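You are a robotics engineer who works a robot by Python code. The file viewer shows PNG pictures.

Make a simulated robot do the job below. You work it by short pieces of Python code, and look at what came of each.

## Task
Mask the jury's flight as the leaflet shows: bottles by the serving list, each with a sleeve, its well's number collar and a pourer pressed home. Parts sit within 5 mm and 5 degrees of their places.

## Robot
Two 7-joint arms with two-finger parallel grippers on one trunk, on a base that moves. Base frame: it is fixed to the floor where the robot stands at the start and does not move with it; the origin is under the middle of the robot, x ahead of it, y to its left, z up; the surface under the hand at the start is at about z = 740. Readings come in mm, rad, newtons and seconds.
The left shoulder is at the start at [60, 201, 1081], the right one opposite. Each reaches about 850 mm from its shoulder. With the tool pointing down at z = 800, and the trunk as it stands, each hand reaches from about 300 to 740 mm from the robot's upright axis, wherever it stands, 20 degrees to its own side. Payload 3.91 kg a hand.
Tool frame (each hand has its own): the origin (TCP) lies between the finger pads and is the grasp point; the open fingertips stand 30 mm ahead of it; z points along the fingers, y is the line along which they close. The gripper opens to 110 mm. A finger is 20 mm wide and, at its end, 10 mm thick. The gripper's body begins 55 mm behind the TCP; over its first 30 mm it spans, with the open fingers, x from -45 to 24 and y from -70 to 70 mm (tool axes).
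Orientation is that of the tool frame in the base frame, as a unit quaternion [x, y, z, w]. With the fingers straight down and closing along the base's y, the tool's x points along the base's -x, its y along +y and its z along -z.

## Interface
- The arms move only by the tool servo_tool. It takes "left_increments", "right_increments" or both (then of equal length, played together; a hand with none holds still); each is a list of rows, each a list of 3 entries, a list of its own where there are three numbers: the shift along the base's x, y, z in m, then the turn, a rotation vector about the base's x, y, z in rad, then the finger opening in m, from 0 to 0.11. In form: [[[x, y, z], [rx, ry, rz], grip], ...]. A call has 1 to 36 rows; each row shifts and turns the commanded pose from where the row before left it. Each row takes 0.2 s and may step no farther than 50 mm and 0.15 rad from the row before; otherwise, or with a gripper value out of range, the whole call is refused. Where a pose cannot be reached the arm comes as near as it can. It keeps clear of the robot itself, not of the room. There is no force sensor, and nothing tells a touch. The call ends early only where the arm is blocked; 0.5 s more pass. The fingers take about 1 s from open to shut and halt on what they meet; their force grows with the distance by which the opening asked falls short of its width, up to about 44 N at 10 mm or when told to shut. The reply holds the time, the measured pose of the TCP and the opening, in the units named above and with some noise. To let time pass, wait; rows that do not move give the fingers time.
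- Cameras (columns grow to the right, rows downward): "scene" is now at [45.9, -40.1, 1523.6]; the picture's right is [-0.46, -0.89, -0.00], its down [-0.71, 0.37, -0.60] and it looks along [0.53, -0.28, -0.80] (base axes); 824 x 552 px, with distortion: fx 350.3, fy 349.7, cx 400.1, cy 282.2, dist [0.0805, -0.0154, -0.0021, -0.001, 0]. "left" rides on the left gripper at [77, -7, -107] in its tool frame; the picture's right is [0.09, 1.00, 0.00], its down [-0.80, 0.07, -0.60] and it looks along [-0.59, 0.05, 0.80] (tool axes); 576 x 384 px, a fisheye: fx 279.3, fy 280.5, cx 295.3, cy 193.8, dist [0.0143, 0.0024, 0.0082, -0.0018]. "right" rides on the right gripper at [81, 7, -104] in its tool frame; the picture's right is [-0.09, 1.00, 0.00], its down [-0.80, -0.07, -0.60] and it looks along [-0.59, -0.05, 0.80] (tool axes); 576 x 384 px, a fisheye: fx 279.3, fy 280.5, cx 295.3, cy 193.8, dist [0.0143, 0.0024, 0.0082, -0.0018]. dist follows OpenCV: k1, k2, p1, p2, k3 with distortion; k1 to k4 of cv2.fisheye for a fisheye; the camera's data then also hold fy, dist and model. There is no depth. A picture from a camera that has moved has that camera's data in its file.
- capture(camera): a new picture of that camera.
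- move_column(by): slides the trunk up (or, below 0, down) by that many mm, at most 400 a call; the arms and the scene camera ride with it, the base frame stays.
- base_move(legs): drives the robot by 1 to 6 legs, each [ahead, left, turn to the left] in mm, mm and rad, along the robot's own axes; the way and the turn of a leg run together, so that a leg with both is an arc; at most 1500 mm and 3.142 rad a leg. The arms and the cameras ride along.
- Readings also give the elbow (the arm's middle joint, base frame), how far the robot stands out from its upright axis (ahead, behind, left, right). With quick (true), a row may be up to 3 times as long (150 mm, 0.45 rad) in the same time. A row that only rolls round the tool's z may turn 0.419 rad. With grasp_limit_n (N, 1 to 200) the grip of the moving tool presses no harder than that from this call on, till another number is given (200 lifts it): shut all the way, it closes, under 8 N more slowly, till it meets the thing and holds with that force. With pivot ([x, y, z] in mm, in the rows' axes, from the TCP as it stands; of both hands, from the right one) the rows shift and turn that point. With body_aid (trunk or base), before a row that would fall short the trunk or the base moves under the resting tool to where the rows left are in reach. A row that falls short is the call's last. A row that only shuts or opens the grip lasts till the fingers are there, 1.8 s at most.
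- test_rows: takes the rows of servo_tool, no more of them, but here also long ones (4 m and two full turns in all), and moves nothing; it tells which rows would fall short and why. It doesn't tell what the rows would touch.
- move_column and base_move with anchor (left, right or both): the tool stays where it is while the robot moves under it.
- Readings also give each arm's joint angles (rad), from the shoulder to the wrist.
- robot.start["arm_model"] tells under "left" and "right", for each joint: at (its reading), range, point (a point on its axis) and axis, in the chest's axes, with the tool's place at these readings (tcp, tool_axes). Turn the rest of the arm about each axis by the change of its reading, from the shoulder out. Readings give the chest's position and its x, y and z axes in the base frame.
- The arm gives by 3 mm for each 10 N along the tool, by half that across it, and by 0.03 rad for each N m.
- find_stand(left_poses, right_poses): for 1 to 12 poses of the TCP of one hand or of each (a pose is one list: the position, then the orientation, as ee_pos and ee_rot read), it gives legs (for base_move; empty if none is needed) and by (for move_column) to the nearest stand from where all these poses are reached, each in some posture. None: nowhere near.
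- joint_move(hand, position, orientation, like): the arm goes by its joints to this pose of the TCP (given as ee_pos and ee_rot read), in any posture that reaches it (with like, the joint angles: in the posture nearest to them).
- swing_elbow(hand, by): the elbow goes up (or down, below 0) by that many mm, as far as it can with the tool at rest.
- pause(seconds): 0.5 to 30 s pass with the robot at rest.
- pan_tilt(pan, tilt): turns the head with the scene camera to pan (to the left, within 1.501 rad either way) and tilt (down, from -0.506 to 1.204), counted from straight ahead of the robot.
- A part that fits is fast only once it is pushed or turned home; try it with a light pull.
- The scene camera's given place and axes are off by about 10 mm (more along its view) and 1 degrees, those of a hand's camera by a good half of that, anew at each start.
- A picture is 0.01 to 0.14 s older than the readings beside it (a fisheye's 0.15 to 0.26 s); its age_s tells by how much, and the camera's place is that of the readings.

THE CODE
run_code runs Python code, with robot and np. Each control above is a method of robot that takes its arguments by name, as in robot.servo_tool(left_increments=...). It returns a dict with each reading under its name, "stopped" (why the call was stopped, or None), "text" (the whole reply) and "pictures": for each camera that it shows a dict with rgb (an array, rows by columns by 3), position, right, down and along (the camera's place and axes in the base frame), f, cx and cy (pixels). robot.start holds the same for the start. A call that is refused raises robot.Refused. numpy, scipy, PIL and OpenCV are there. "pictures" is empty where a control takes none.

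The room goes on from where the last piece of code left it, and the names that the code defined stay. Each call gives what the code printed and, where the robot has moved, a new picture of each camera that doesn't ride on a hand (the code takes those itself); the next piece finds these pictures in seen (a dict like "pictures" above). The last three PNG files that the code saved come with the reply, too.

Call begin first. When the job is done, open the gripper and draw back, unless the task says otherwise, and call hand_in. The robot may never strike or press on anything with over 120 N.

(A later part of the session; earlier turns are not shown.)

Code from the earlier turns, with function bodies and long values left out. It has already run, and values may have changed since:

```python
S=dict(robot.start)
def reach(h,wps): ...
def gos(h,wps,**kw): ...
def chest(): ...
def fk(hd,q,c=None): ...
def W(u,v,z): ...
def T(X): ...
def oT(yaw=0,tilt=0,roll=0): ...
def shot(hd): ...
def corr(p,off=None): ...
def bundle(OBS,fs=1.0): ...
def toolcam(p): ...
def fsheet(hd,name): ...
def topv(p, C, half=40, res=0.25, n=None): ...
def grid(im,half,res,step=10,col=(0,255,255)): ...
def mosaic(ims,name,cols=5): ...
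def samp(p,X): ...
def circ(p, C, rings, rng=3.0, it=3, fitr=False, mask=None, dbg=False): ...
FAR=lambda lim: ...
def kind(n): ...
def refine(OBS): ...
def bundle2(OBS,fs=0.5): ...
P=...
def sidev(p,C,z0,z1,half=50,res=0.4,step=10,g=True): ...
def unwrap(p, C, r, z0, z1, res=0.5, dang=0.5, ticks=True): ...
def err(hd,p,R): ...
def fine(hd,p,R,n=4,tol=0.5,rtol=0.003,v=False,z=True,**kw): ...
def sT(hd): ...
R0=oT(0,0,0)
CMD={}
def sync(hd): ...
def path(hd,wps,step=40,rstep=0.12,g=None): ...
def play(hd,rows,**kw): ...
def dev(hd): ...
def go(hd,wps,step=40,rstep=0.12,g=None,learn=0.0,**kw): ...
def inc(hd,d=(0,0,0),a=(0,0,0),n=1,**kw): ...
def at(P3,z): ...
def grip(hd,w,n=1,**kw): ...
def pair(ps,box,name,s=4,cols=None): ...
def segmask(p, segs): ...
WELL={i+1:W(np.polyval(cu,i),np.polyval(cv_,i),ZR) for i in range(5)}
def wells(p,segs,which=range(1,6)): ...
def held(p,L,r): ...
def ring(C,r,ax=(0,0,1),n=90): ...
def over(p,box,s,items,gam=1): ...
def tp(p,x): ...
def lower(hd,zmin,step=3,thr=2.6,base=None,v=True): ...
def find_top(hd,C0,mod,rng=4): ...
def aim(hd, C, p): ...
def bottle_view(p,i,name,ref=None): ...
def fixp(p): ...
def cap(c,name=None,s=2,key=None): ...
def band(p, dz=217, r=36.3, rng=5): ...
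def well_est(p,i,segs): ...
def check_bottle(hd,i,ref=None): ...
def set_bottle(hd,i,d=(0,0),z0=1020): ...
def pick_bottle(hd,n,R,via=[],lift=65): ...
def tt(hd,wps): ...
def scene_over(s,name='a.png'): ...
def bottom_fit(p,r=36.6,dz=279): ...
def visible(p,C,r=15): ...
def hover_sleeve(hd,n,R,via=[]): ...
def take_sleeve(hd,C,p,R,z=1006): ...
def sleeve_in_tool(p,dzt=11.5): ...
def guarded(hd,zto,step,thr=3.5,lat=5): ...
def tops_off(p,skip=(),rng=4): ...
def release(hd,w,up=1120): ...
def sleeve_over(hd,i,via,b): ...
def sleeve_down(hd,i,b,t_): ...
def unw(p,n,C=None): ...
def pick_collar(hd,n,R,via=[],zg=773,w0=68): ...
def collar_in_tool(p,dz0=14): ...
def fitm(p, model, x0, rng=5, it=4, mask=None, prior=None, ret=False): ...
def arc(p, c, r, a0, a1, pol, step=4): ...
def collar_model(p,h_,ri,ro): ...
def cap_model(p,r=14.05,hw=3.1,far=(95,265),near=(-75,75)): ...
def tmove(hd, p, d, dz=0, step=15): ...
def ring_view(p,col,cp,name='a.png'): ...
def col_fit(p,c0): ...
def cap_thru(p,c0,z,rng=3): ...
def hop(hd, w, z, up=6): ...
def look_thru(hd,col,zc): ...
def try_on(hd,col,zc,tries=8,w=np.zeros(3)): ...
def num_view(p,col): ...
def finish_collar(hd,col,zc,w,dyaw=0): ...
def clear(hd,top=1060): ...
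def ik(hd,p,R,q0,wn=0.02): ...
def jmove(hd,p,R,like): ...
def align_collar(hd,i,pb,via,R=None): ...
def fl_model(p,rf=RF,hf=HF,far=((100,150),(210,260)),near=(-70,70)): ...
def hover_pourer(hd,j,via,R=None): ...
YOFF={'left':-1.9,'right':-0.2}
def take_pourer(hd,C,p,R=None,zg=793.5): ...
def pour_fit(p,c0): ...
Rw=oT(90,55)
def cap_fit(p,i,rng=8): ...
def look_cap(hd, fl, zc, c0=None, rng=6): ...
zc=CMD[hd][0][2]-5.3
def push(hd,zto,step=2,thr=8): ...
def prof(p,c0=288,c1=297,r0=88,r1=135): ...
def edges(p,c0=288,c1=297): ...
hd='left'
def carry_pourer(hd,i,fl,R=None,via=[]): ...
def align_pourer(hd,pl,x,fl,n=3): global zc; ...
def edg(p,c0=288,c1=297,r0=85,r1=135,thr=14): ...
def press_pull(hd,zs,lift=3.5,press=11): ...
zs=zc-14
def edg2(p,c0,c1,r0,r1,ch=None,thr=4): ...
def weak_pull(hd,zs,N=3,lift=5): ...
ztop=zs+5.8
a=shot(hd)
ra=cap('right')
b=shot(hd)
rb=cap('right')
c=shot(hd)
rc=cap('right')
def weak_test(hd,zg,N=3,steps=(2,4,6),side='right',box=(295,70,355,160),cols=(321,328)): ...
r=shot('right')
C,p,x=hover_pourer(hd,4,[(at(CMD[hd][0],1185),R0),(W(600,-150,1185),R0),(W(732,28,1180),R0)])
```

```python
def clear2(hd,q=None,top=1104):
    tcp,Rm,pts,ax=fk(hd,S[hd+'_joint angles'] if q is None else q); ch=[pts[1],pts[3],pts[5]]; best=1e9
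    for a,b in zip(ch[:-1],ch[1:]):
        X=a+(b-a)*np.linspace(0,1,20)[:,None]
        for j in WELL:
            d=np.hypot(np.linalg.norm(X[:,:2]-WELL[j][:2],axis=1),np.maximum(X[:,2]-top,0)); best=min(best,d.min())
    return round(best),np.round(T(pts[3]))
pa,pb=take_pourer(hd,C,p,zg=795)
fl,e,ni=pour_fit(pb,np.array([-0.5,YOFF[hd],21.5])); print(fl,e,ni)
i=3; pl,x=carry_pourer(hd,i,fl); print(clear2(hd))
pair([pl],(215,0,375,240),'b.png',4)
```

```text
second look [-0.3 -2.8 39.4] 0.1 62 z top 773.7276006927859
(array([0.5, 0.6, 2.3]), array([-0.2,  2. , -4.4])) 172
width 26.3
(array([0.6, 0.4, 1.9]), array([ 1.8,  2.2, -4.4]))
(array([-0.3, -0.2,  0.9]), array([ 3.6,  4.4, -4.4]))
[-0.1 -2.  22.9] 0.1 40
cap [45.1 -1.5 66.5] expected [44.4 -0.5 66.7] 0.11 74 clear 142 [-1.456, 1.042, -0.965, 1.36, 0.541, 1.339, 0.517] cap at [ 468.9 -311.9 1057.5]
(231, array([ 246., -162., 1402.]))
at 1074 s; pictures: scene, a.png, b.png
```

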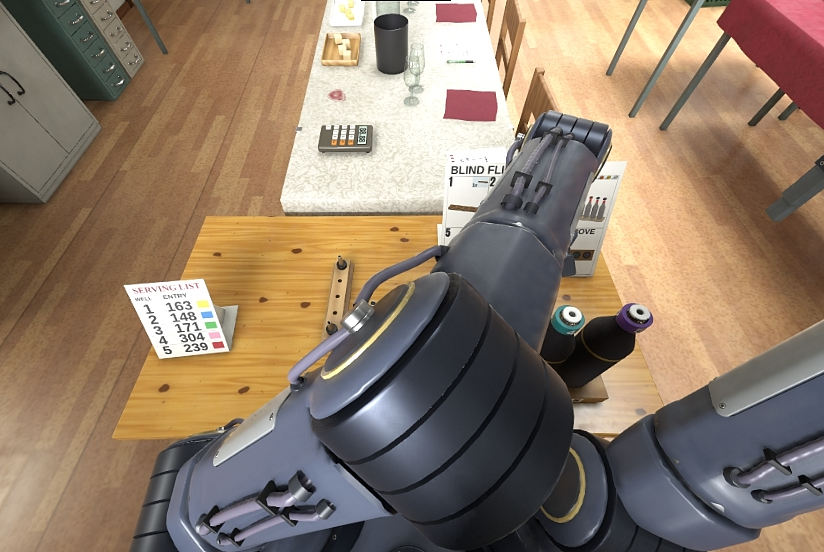

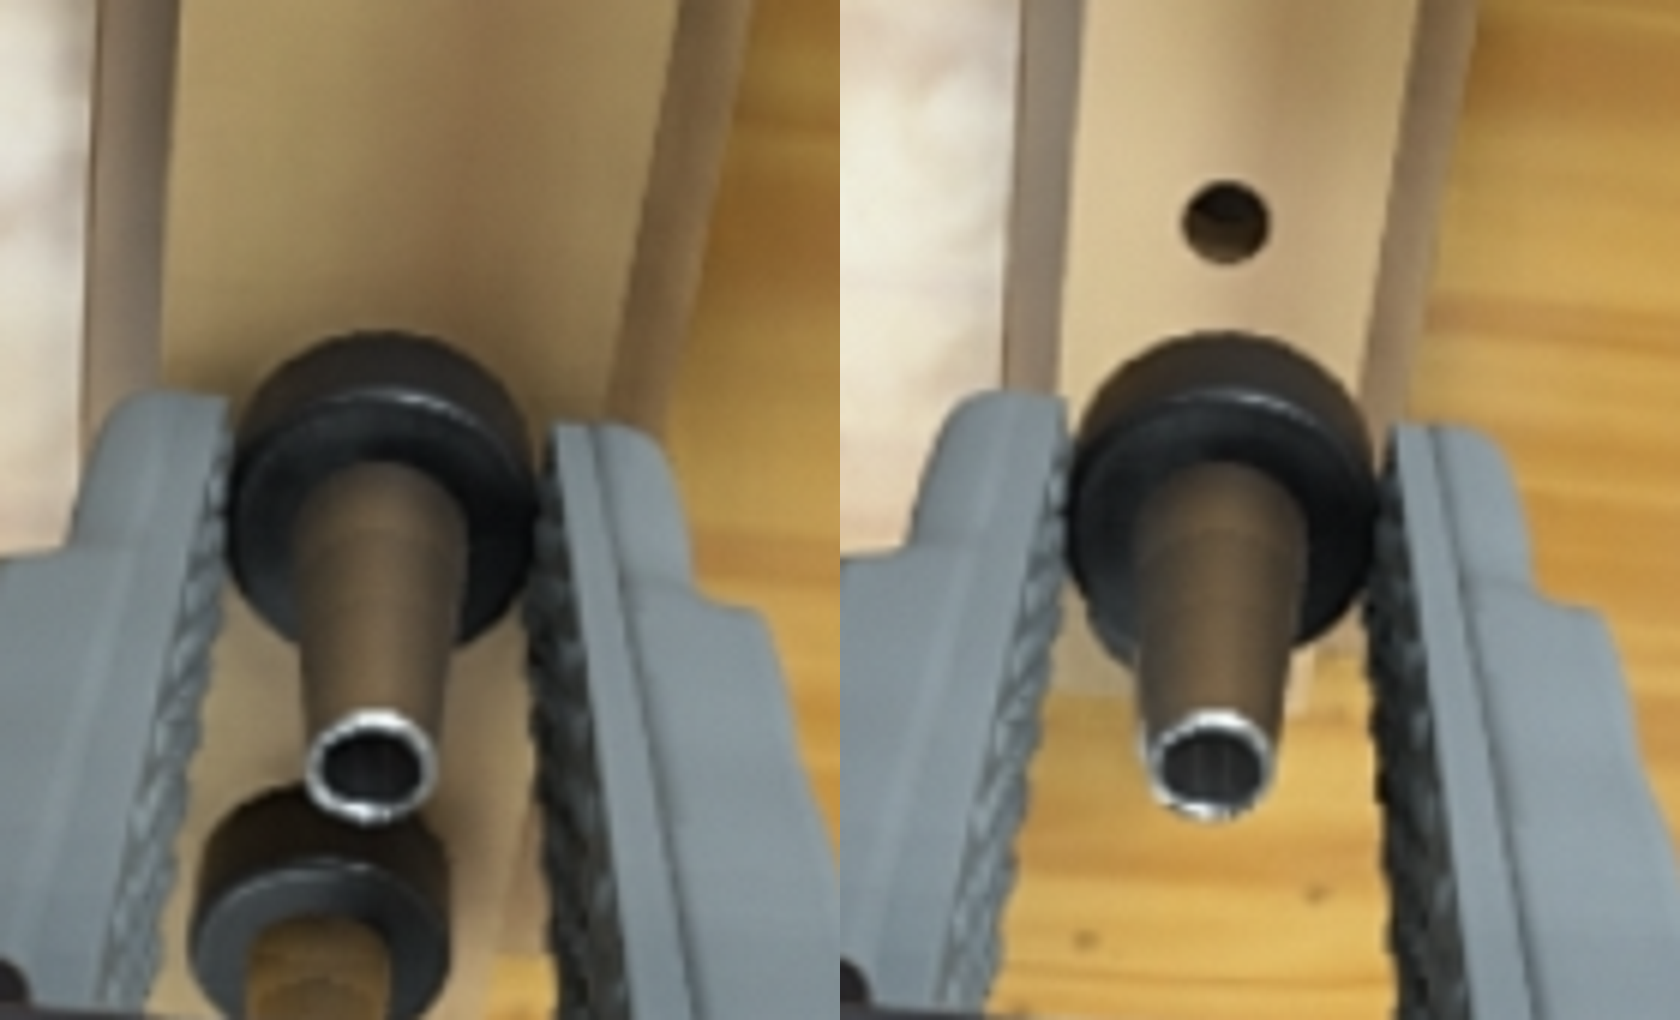

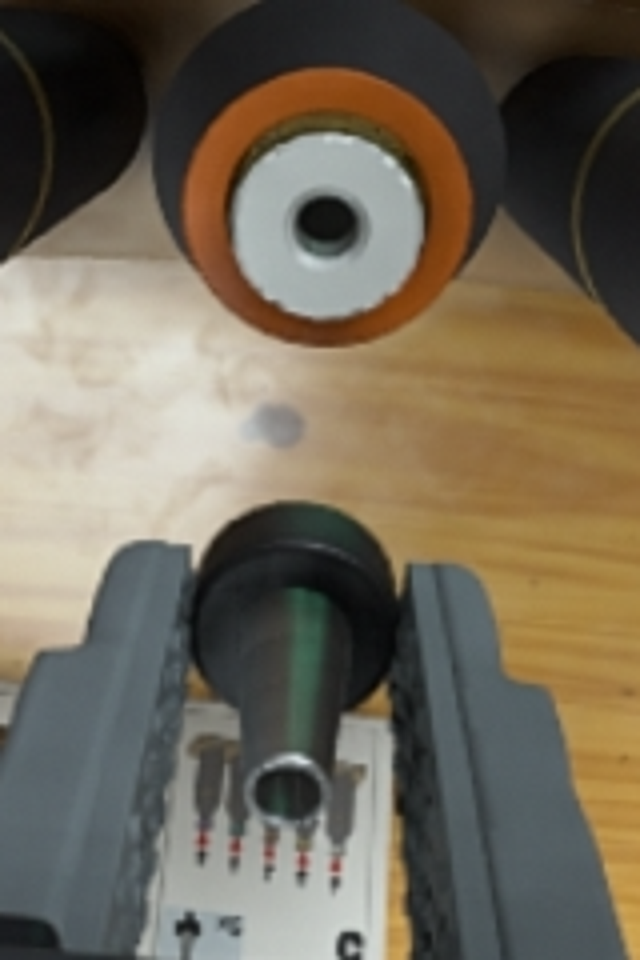

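```python
w=align_pourer(hd,pl,x,fl); print(zc,w)
hop(hd,w,zc+2,up=3); push(hd,zc-13.5,2,4.5)
p1=shot(hd); pair([p1],(225,70,365,240),'b.png',5); print(edg(p1),S[hd+'_width'])
```

```text
[ 0.7 -0.4] 0.26 29 [ 468.7 -310.8]
[-0.5 -0.4] 0.24 31 [ 469.2 -311.2]
[-0.8  0. ] 0.25 35 [ 469.8 -311. ]
1106.210645974656 [ 0.3 -0.   0. ]
[(0.7, [-0.2, -1.2, 0.7]), (-1.6, [0.1, -1.3, 0.4]), (-2.2, [0.6, 0.1, 1.8]), (-4.5, [1.0, -0.7, 1.5]), (-8.2, [-0.5, -0.8, -0.2]), (-8.0, [0.8, 0.6, 2.0]), (-9.4, [-0.6, 0.7, 2.6]), (-12.2, [-0.1, -0.7, 1.3])]
-98.18 +100.07 +122.03 -125.21 26.3
at 1088 s; pictures: scene, a.png, b.png
```

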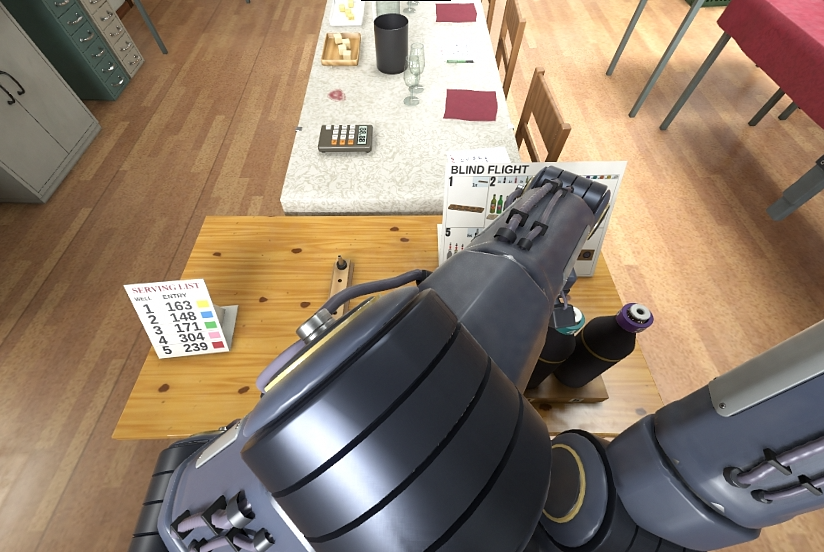

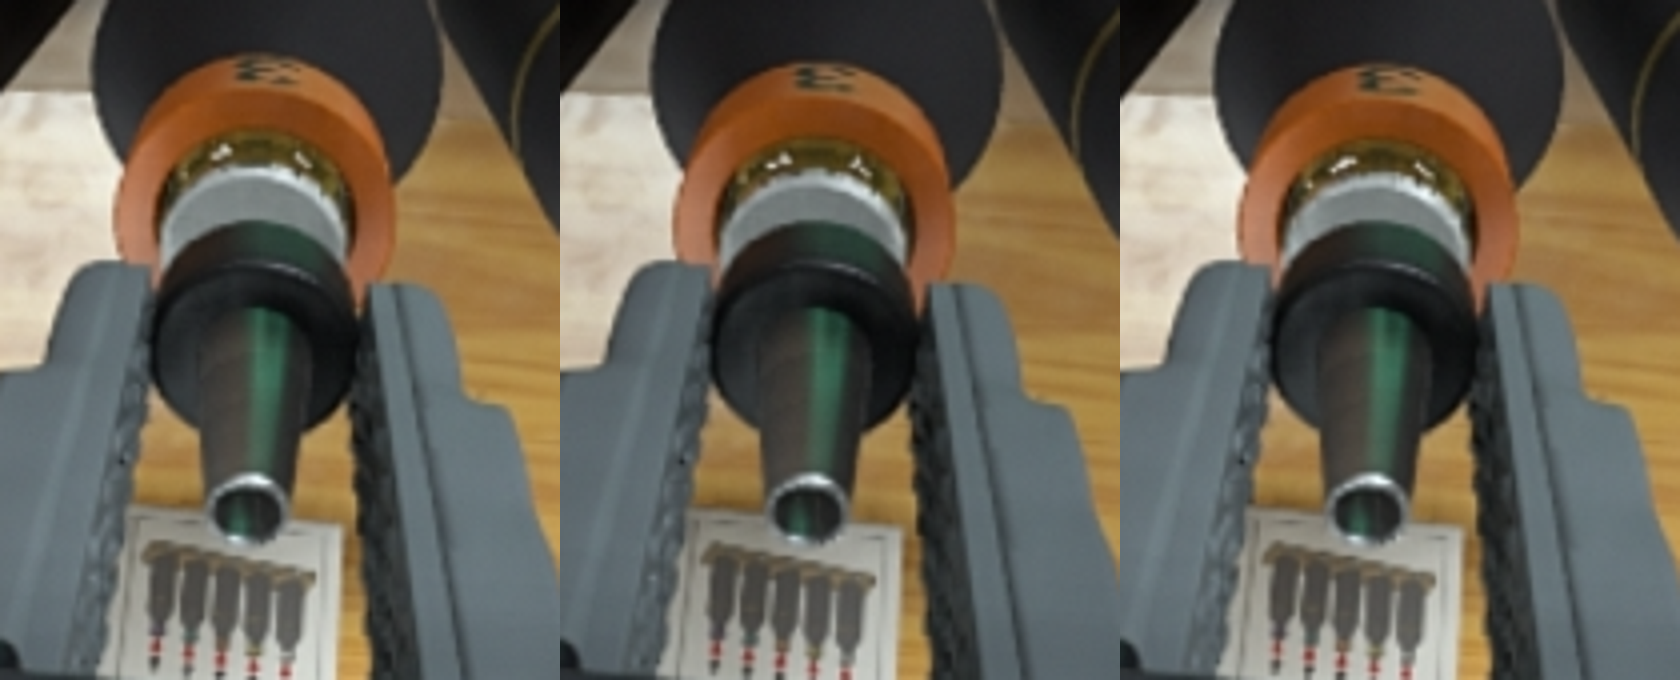

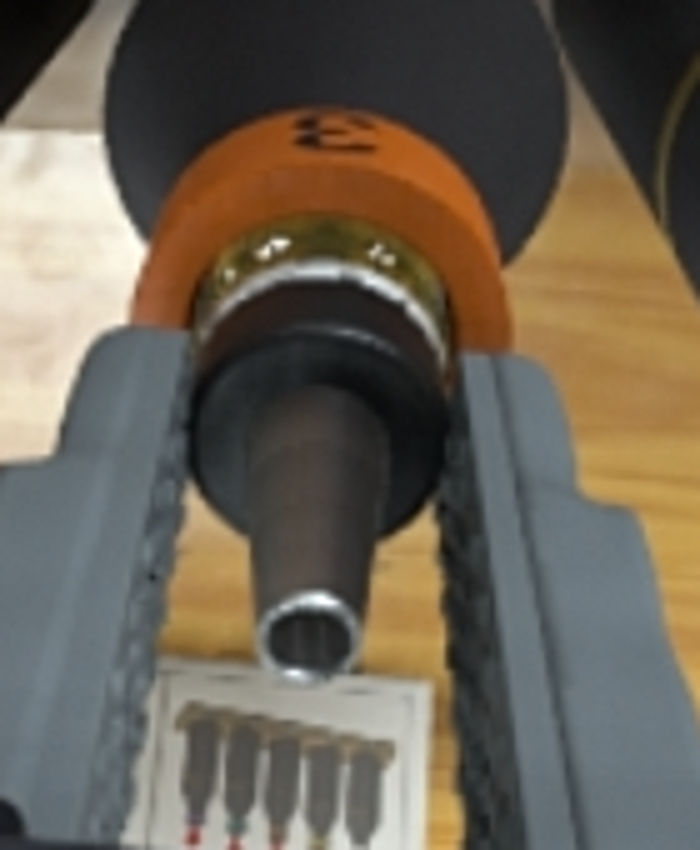

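```python
zs=zc-14
L,_=weak_test(hd,zs-1,steps=(3,6),side=None)
```

```text
width 26.8
3 [-0.1 -1.1  1.3] 27.4
6 [-1.  -0.1  0.2] 27.4
-104.01 +124.02 -128.17
-102.06 +122.27 -126.64
-100.35 +120.62 -124.37 -127.98
at 1095 s; pictures: scene, b.png
```

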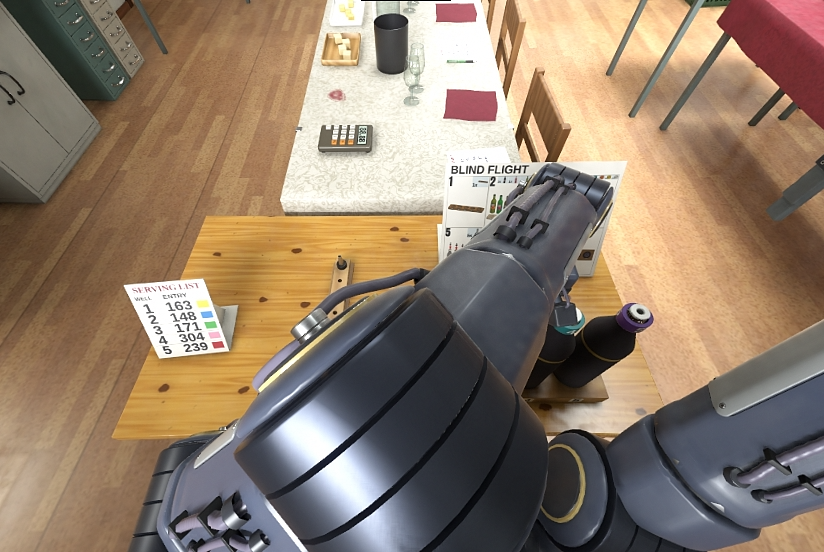

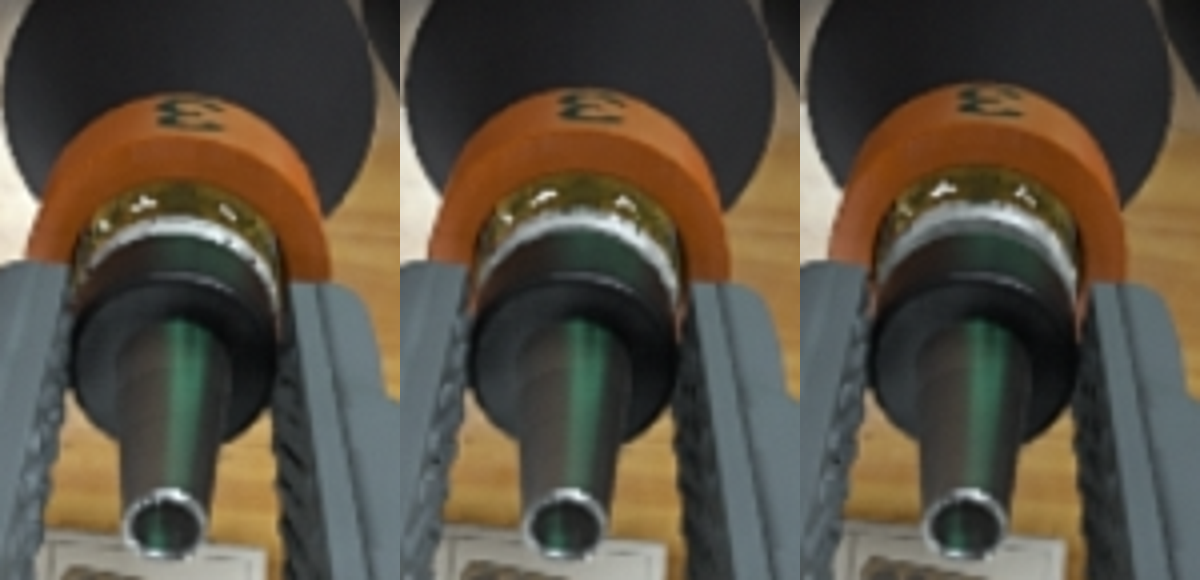

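```python
def tip_press(hd,ztop,depth=11):
    # ztop: TCP height with the fingertips on the flange's top
    grip(hd,36,n=2,grasp_limit_n=200); gos(hd,[(at(CMD[hd][0],ztop+6),None)],step=4)
    a=shot(hd); grip(hd,19,n=2); gos(hd,[(at(CMD[hd][0],ztop+1),None)],step=2.5)
    push(hd,ztop-depth,2.5,15); b=shot(hd)
    gos(hd,[(at(CMD[hd][0],ztop+4),None)],step=4); c=shot(hd)
    for q in (a,b,c): print(edg(q))
    pair([a,b,c],(235,70,355,215),'a.png',4); return a,b,c
gos(hd,[(at(CMD[hd][0],zs-0.5),None)],step=2)
ztop=zs+30-fl[2]+0.5
tip_press(hd,ztop)
L,_=weak_test(hd,zs-1,steps=(3,6),side=None)
```

```text
[(-5.3, [0.1, -0.9, 2.6]), (-5.3, [-0.1, -0.9, 5.1]), (-5.4, [0.1, -1.1, 7.5]), (-5.4, [0.1, -1.0, 10.0]), (-5.4, [0.2, -1.2, 12.0])]
-97.26 +114.87 -117.80
-99.05 +117.33 -120.77 -131.85
-97.35 +115.09 -118.65 -129.05
width 27.6
3 [-0.8 -0.4 -1.9] 27.9
6 [ 0.7 -0.3 -0.9] 27.7
-104.28 +122.75 -126.74
-103.16 +122.16 -125.95
-101.06 +119.96 -123.87
at 1112 s; pictures: scene, a.png, b.png
```

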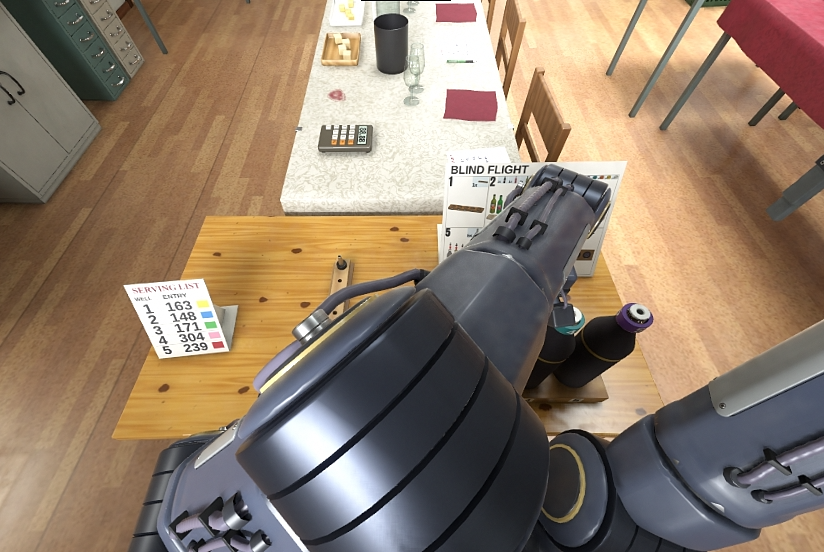

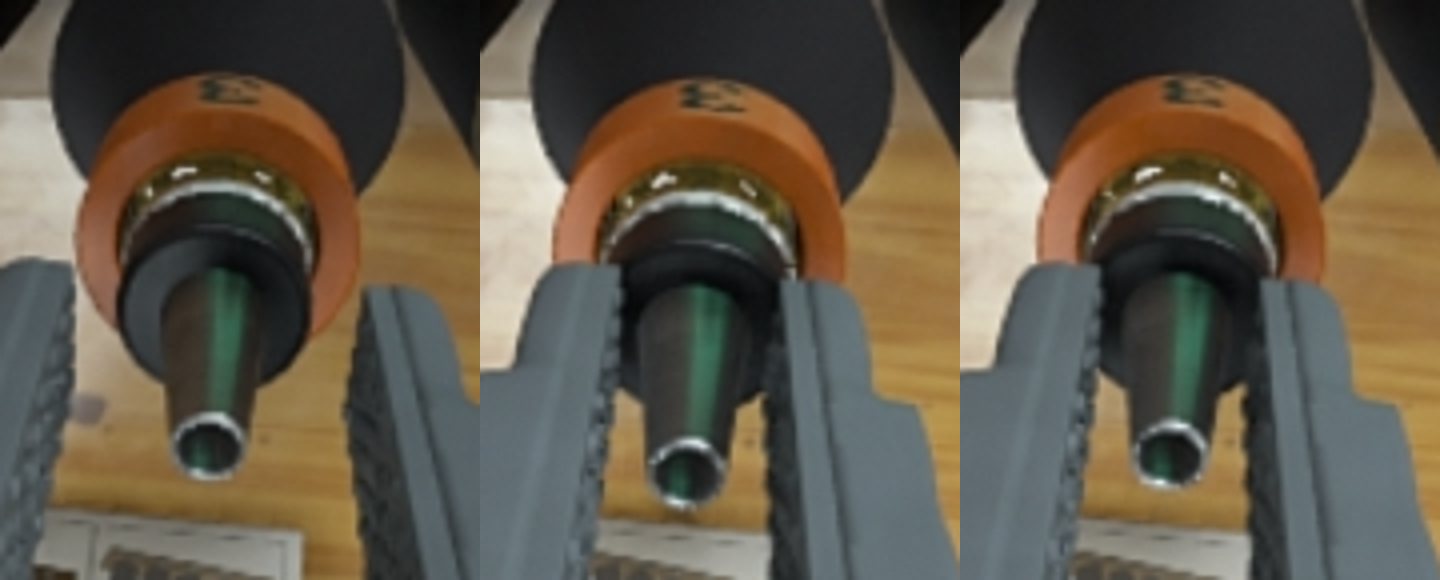

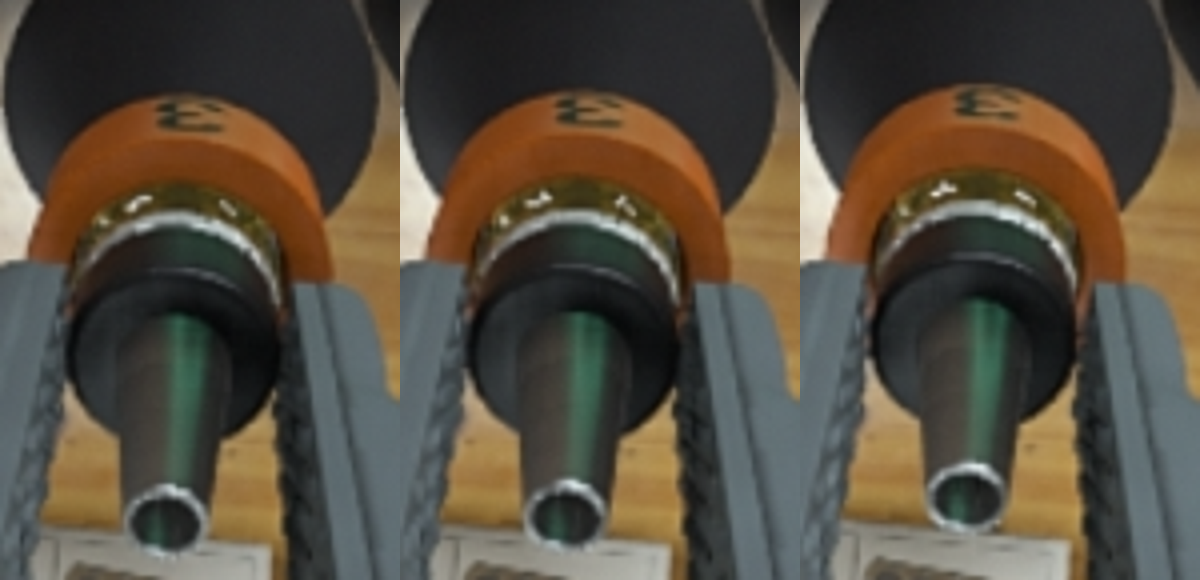

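```python
grip(hd,36,n=2,grasp_limit_n=200); grip(hd,50)
gos(hd,[(at(CMD[hd][0],1185),R0)],step=20)
t=P['t5']
for R in (R0,oT(-20),oT(-35)):
    print(reach(hd,[(at(t+W(85,0,0),1185),R),(at(t+W(45,0,0),1125),R),(at(t,1125),R),(at(t,1080),R)]))
C,p,x=hover_pourer(hd,5,[(W(600,-200,1185),R0),(W(760,27,1150),R0)])
print(T(C),S['left_joint angles'])
pair([p],(215,20,375,240),'a.png',4)
```

```text
left hand would fall short: row 1, 2, 3 (row 1: joint 4 at its end (1 is at the shoulder); short by 70.0 mm and 0.0 rad; another posture of the arm reaches the last pose; with body_aid the robot looks for a place from which the rows are in reach)
False
left hand would fall short: row 1, 2, 3 (row 1: joint 4 at its end (1 is at the shoulder); short by 70.0 mm and 0.105 rad; another posture of the arm reaches the last pose; with body_aid the robot looks for a place from which the rows are in reach)
False
left hand would fall short: row 1, 2, 3 (row 1: joint 4 at its end (1 is at the shoulder); short by 70.0 mm and 0.175 rad; another posture of the arm reaches the last pose; with body_aid the robot looks for a place from which the rows are in reach)
False
flange [-0.6 -2.2 76. ] expected [-0.2 -2.5 78.2] 0.06 62 clear 186
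[783.3  27.1 774.1] [-0.3, 1.368, -0.737, 0.988, 0.463, 0.948, -0.185]
at 1121 s; pictures: scene, a.png
```

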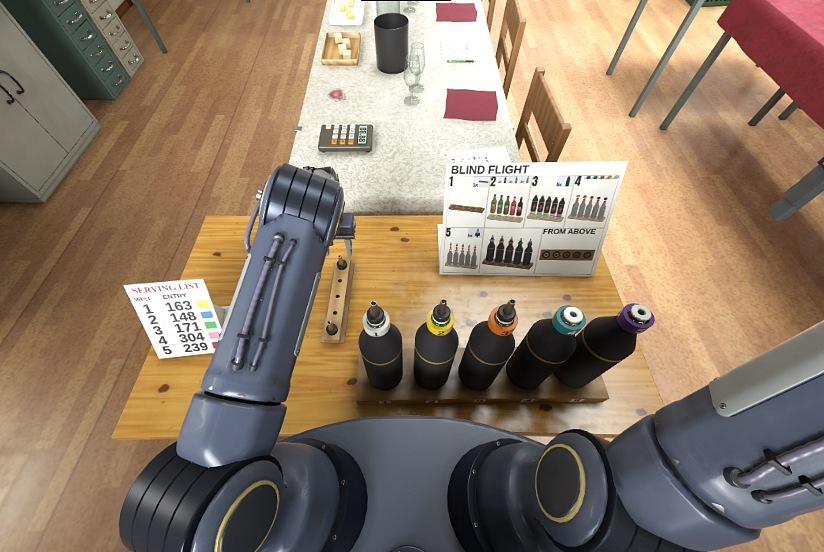

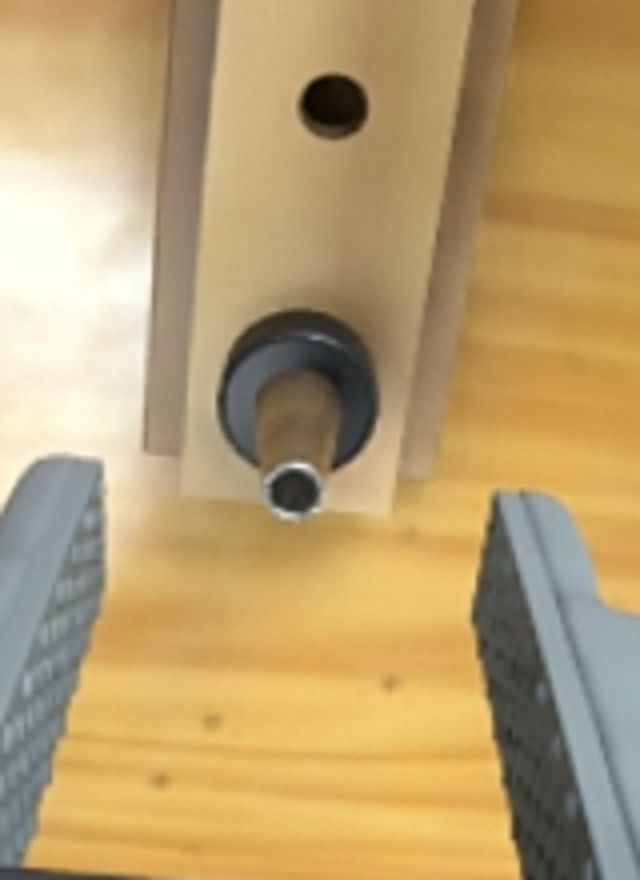

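```python
pa,pb=take_pourer(hd,C,p,zg=795)
fl,e,ni=pour_fit(pb,np.array([-0.5,YOFF[hd],22])); print(fl,e,ni)
def carry2(hd,i,fl,via,R=None):
    R=R or R0; t=P['t%d'%i]+W(45,0,0)
    gos(hd,via+[(at(t,1150),R)],learn=0.3)
    gos(hd,[(at(t,1125),R)],step=15,learn=0.4)
    pl=shot(hd); x,e,ni,c0=cap_fit(pl,i); print('cap',x,'expected',c0,e,ni,'clear',clear(hd),clear2(hd),S[hd+'_joint angles'],'cap at',T(tp(pl,x)))
    return pl,x
i=4; pl,x=carry2(hd,i,fl,[(W(740,27,1150),R0),(W(600,-200,1175),R0),(W(530,-350,1170),R0)])
pair([pl],(215,0,375,240),'b.png',4)
```

```text
second look [-0.5 -1.7 38.1] 0.1 62 z top 773.0271927137449
(array([-1. , -0.5,  0.6]), array([-0.2,  2. , -2.4])) 160
width 26.1
(array([1.2, 0.2, 0.1]), array([-8.2,  1.2, -0.4]))
(array([-0.7,  1.3,  0.3]), array([-6.4,  3.4, -2.4]))
[-0.3 -2.  21.6] 0.1 44
cap [45.  -1.  65.7] expected [44.2  0.2 66.2] 0.11 75 clear 142 (230, array([ 292., -200., 1353.])) [-1.321, 1.23, -0.773, 0.88, 0.506, 1.491, 0.773] cap at [ 470.1 -420.6 1057.7]
at 1136 s; pictures: scene, a.png, b.png
```

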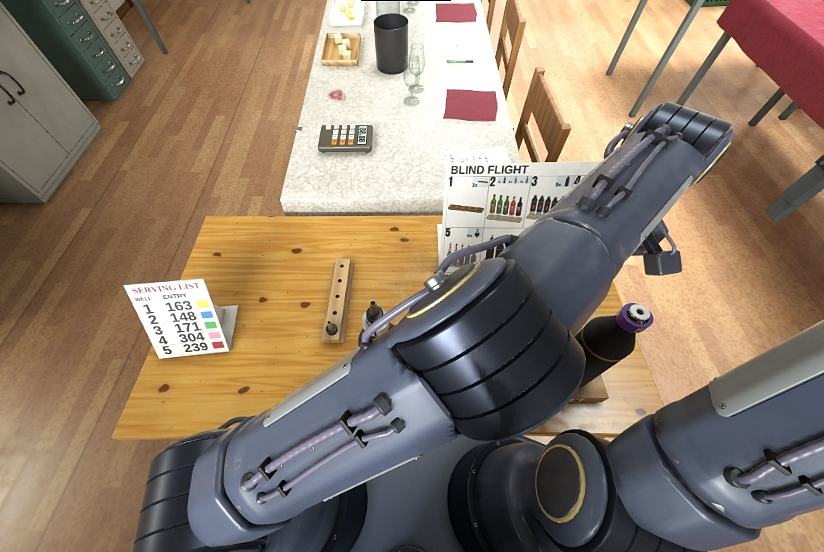

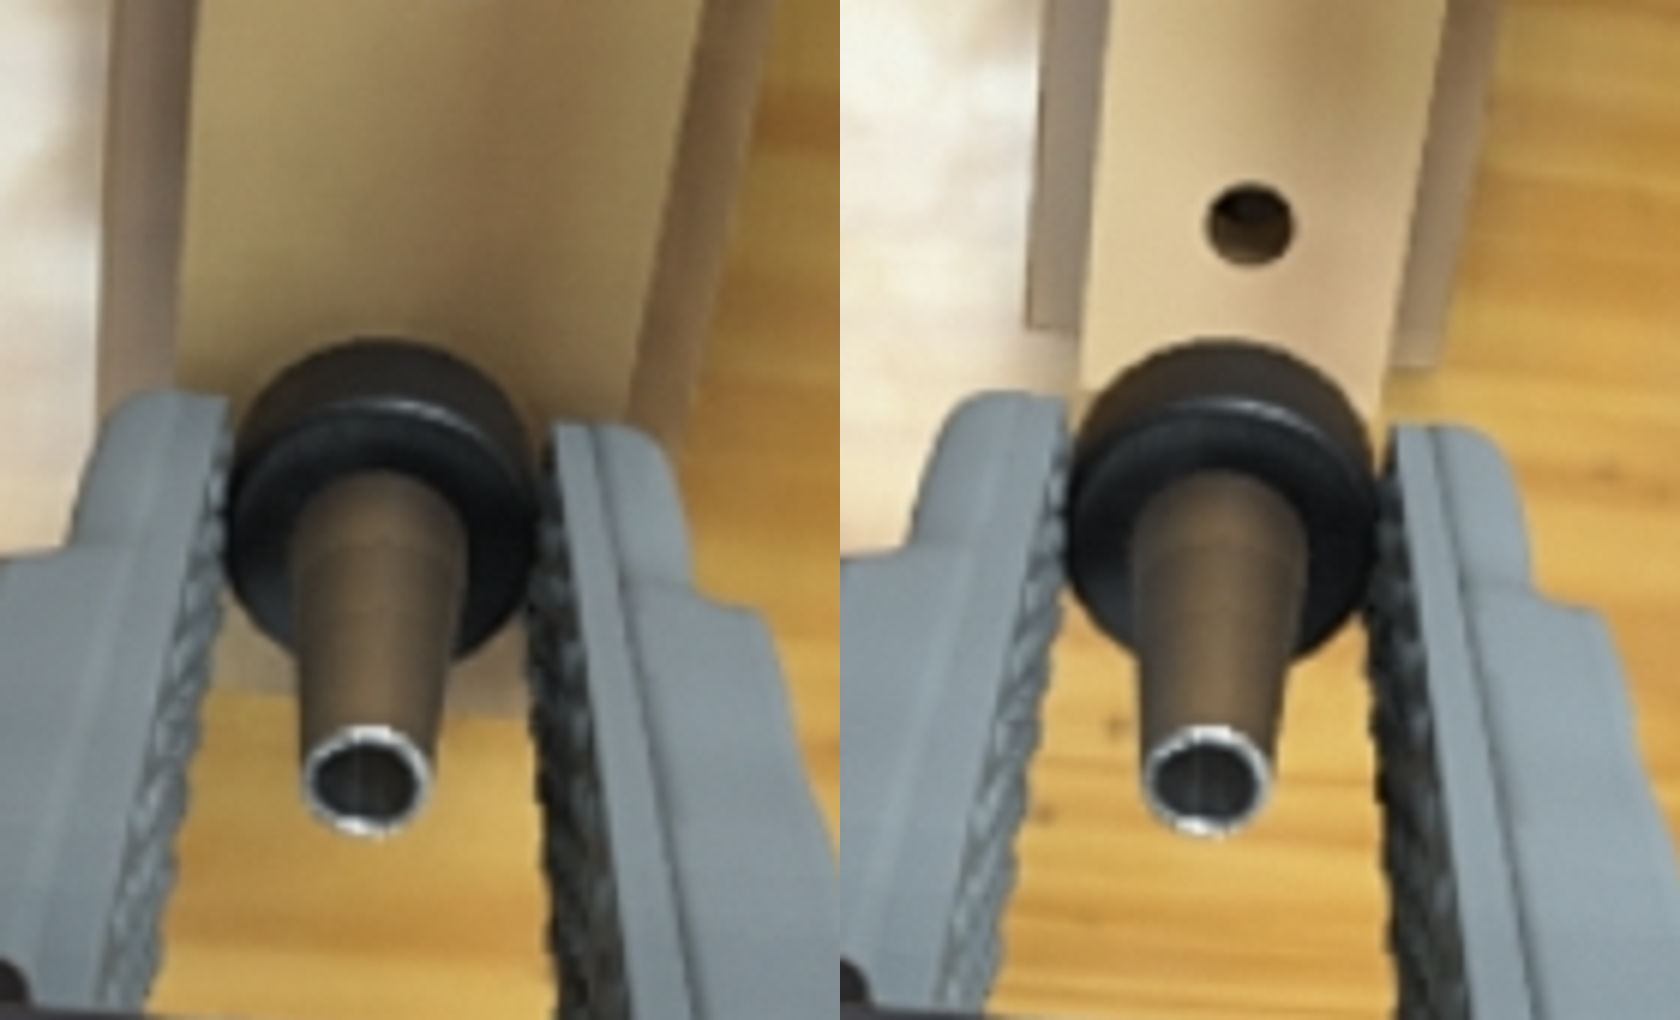

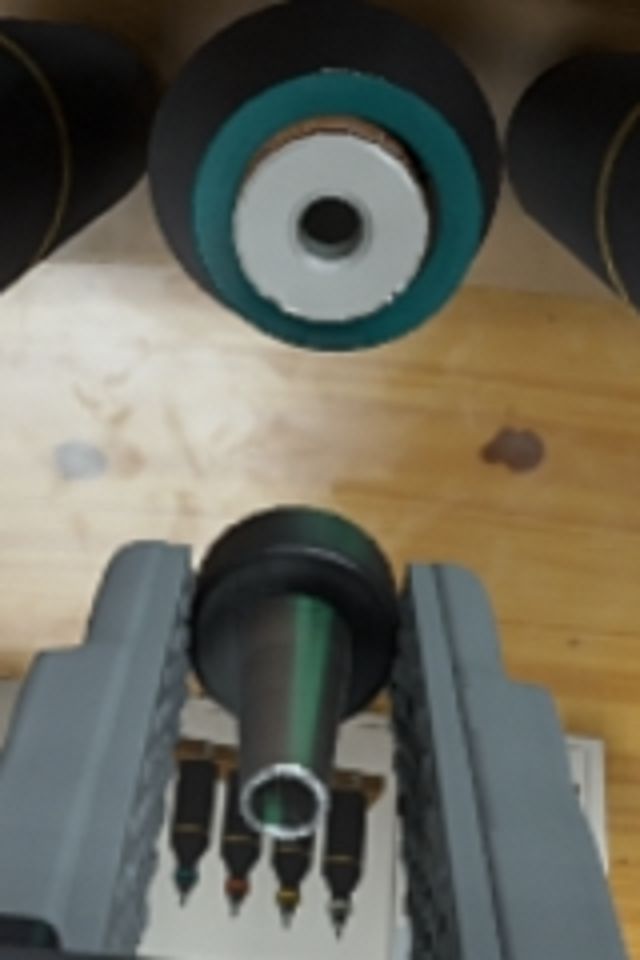

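```python
w=align_pourer(hd,pl,x,fl); print(zc,w)
hop(hd,w,zc+2,up=3); push(hd,zc-14,2,4.5)
p1=shot(hd); pair([p1],(225,70,365,240),'b.png',5); print(edg(p1),S[hd+'_width'])
```

```text
[ 0.4 -0.3] 0.34 25 [ 469.9 -419.1]
[0.1 0.4] 0.32 28 [ 469.7 -418.7]
[-0.1 -0.7] 0.37 26 [ 469.9 -419.6]
1104.9459466999415 [-0.  -0.2  0. ]
[(0.3, [0.4, -0.0, 0.3]), (-1.0, [0.5, 1.5, 1.0]), (-3.7, [1.4, 0.7, 0.3]), (-7.0, [2.0, 1.0, -1.0]), (-9.0, [1.4, 1.2, -1.0]), (-10.8, [0.5, 0.8, -0.8]), (-12.3, [0.6, -0.5, -0.3]), (-14.8, [-0.3, 0.0, -0.8])]
+94.35 +98.53 -101.42 +123.17 -126.70 26.1
at 1149 s; pictures: scene, a.png, b.png
```

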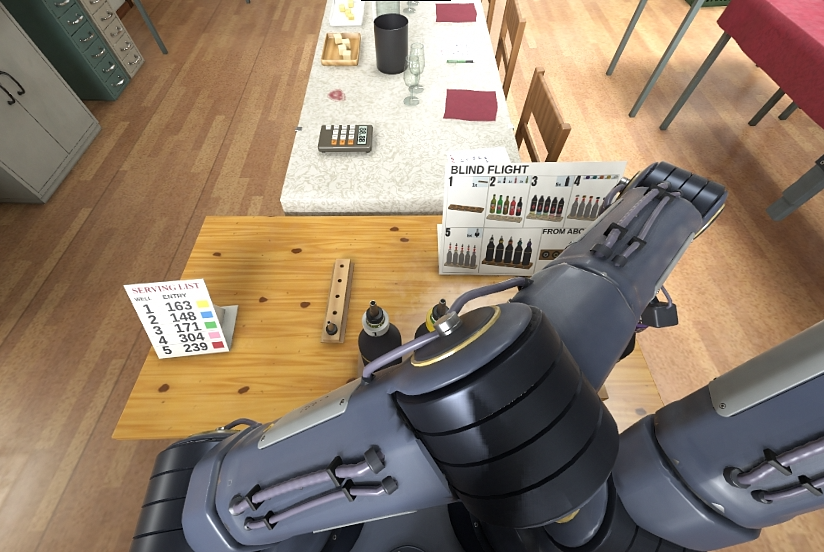

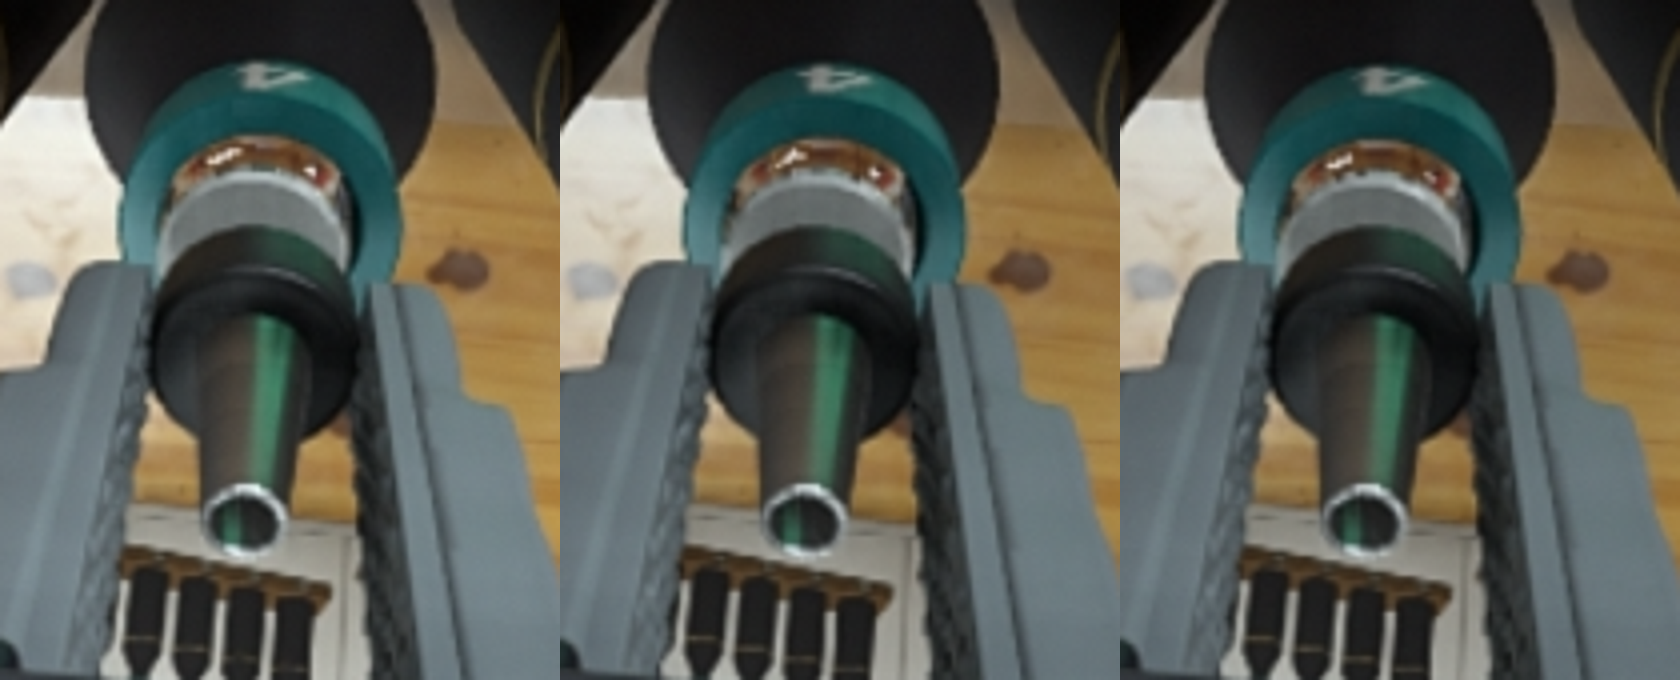

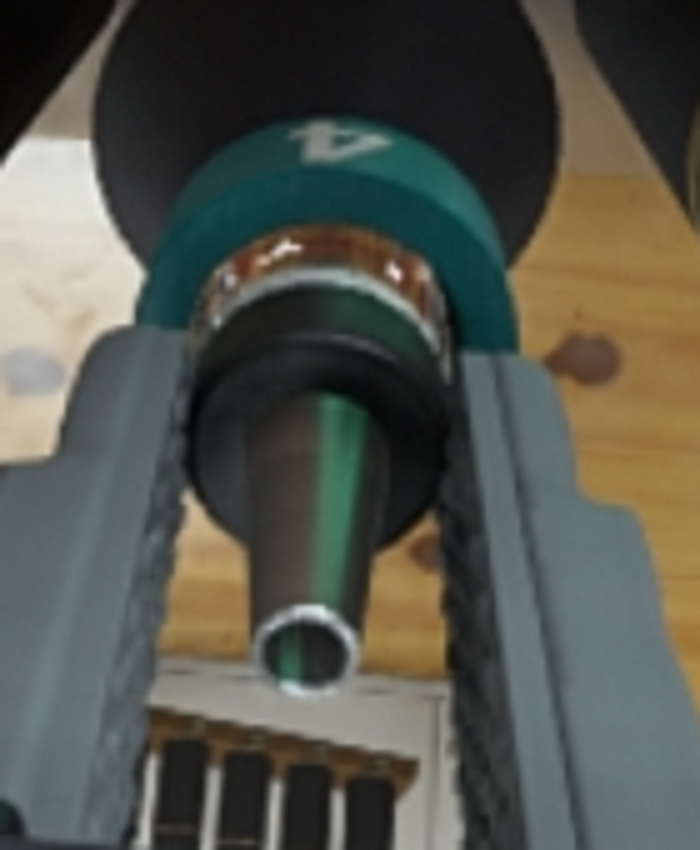

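```python
zs=zc-14; ztop=zs+30-fl[2]+0.5
tip_press(hd,ztop,depth=11.5)
L,_=weak_test(hd,zs-0.5,steps=(3,6),side=None)
```

```text
[(-5.0, [1.1, 0.4, 1.6]), (-5.1, [1.1, 0.3, 4.0]), (-5.1, [1.1, 0.3, 6.5]), (-5.1, [1.0, 0.3, 9.0]), (-5.1, [1.0, 0.3, 11.5])]
+88.78 -95.19 +106.49 -109.15 +113.88 -117.38
+90.95 +95.18 -97.97 +117.11 -120.90 -131.68
+89.58 -95.86 +107.23 -109.58 +114.85 -118.41
width 27.1
3 [ 0.9  0.3 -1.2] 27.2
6 [0.6 1.  1.2] 27.5
+96.71 -104.07 +124.96 -128.93
+95.77 -102.31 +124.97 -128.89
+93.28 +97.17 -100.02 +111.96 +119.76 -124.61
at 1166 s; pictures: scene, a.png, b.png
```

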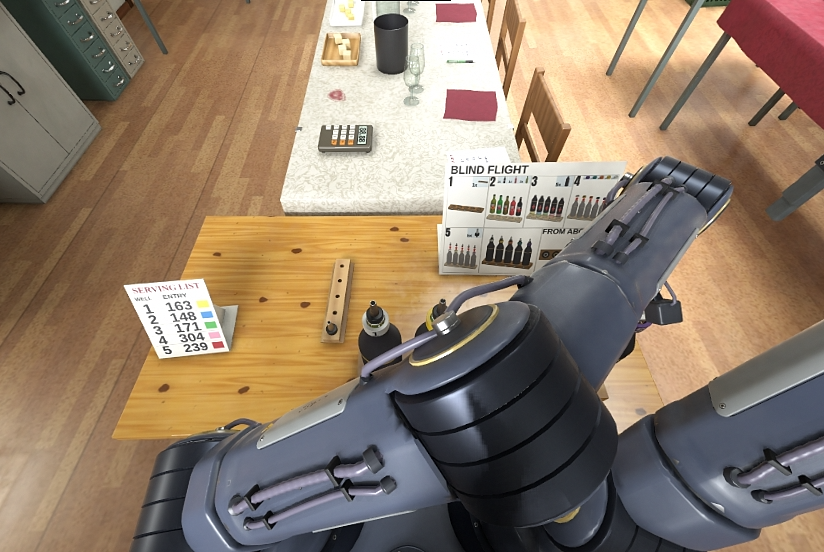

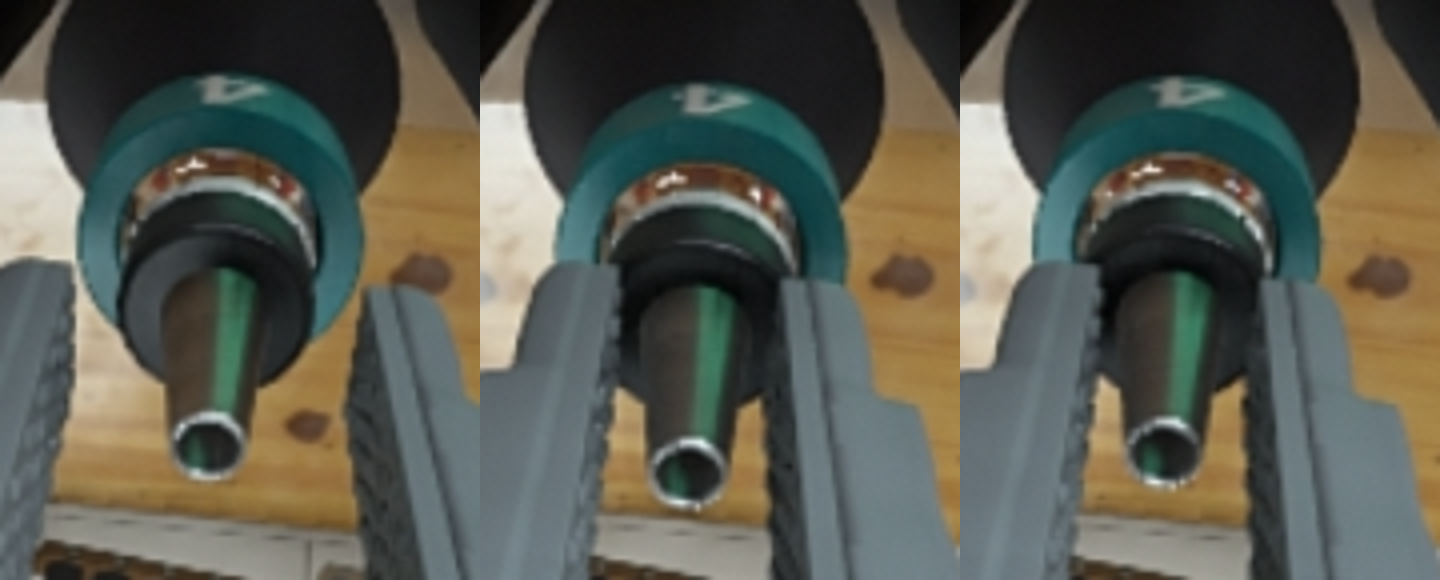

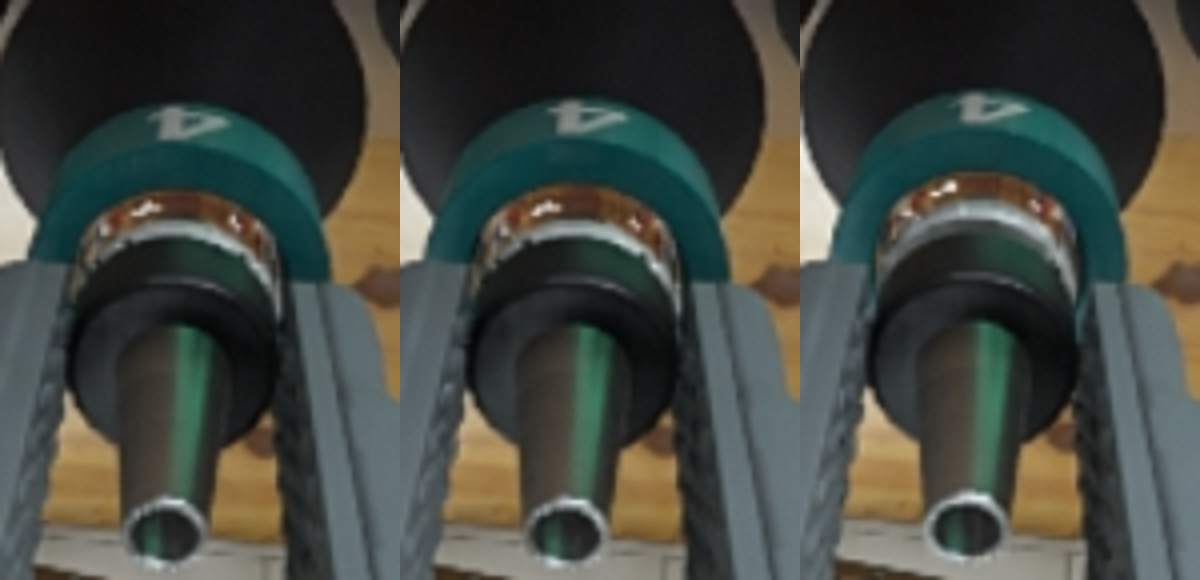

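```python
gos(hd,[(at(CMD[hd][0],zs-0.5),None)],step=2)
tip_press(hd,ztop,depth=11.5)
L,_=weak_test(hd,zs+0.5,N=1.5,steps=(2,4),side=None)
```

```text
[(-3.1, [0.7, 1.1, 3.5]), (-3.1, [0.8, 0.7, 6.0]), (-3.2, [0.7, 0.8, 8.4]), (-3.2, [0.6, 0.9, 10.9]), (-3.2, [0.6, 0.9, 13.4])]
+88.58 -94.90 +106.15 -108.93 +112.71 -116.17 -126.12
+91.03 -98.04 +109.65 +117.15 -120.61 +128.94 -131.22
+89.05 -95.45 +106.93 -109.38 +114.00 -117.60
width 27.1
2 [ 0.3  2.2 -0.9] 27.2
4 [ 0.8  1.5 -0.6] 27.4
+95.80 -102.18 +123.02 -126.88
+95.83 -101.49 +122.91 -126.68
+94.59 -100.08 +121.59 -125.12
at 1183 s; pictures: scene, a.png, b.png
```

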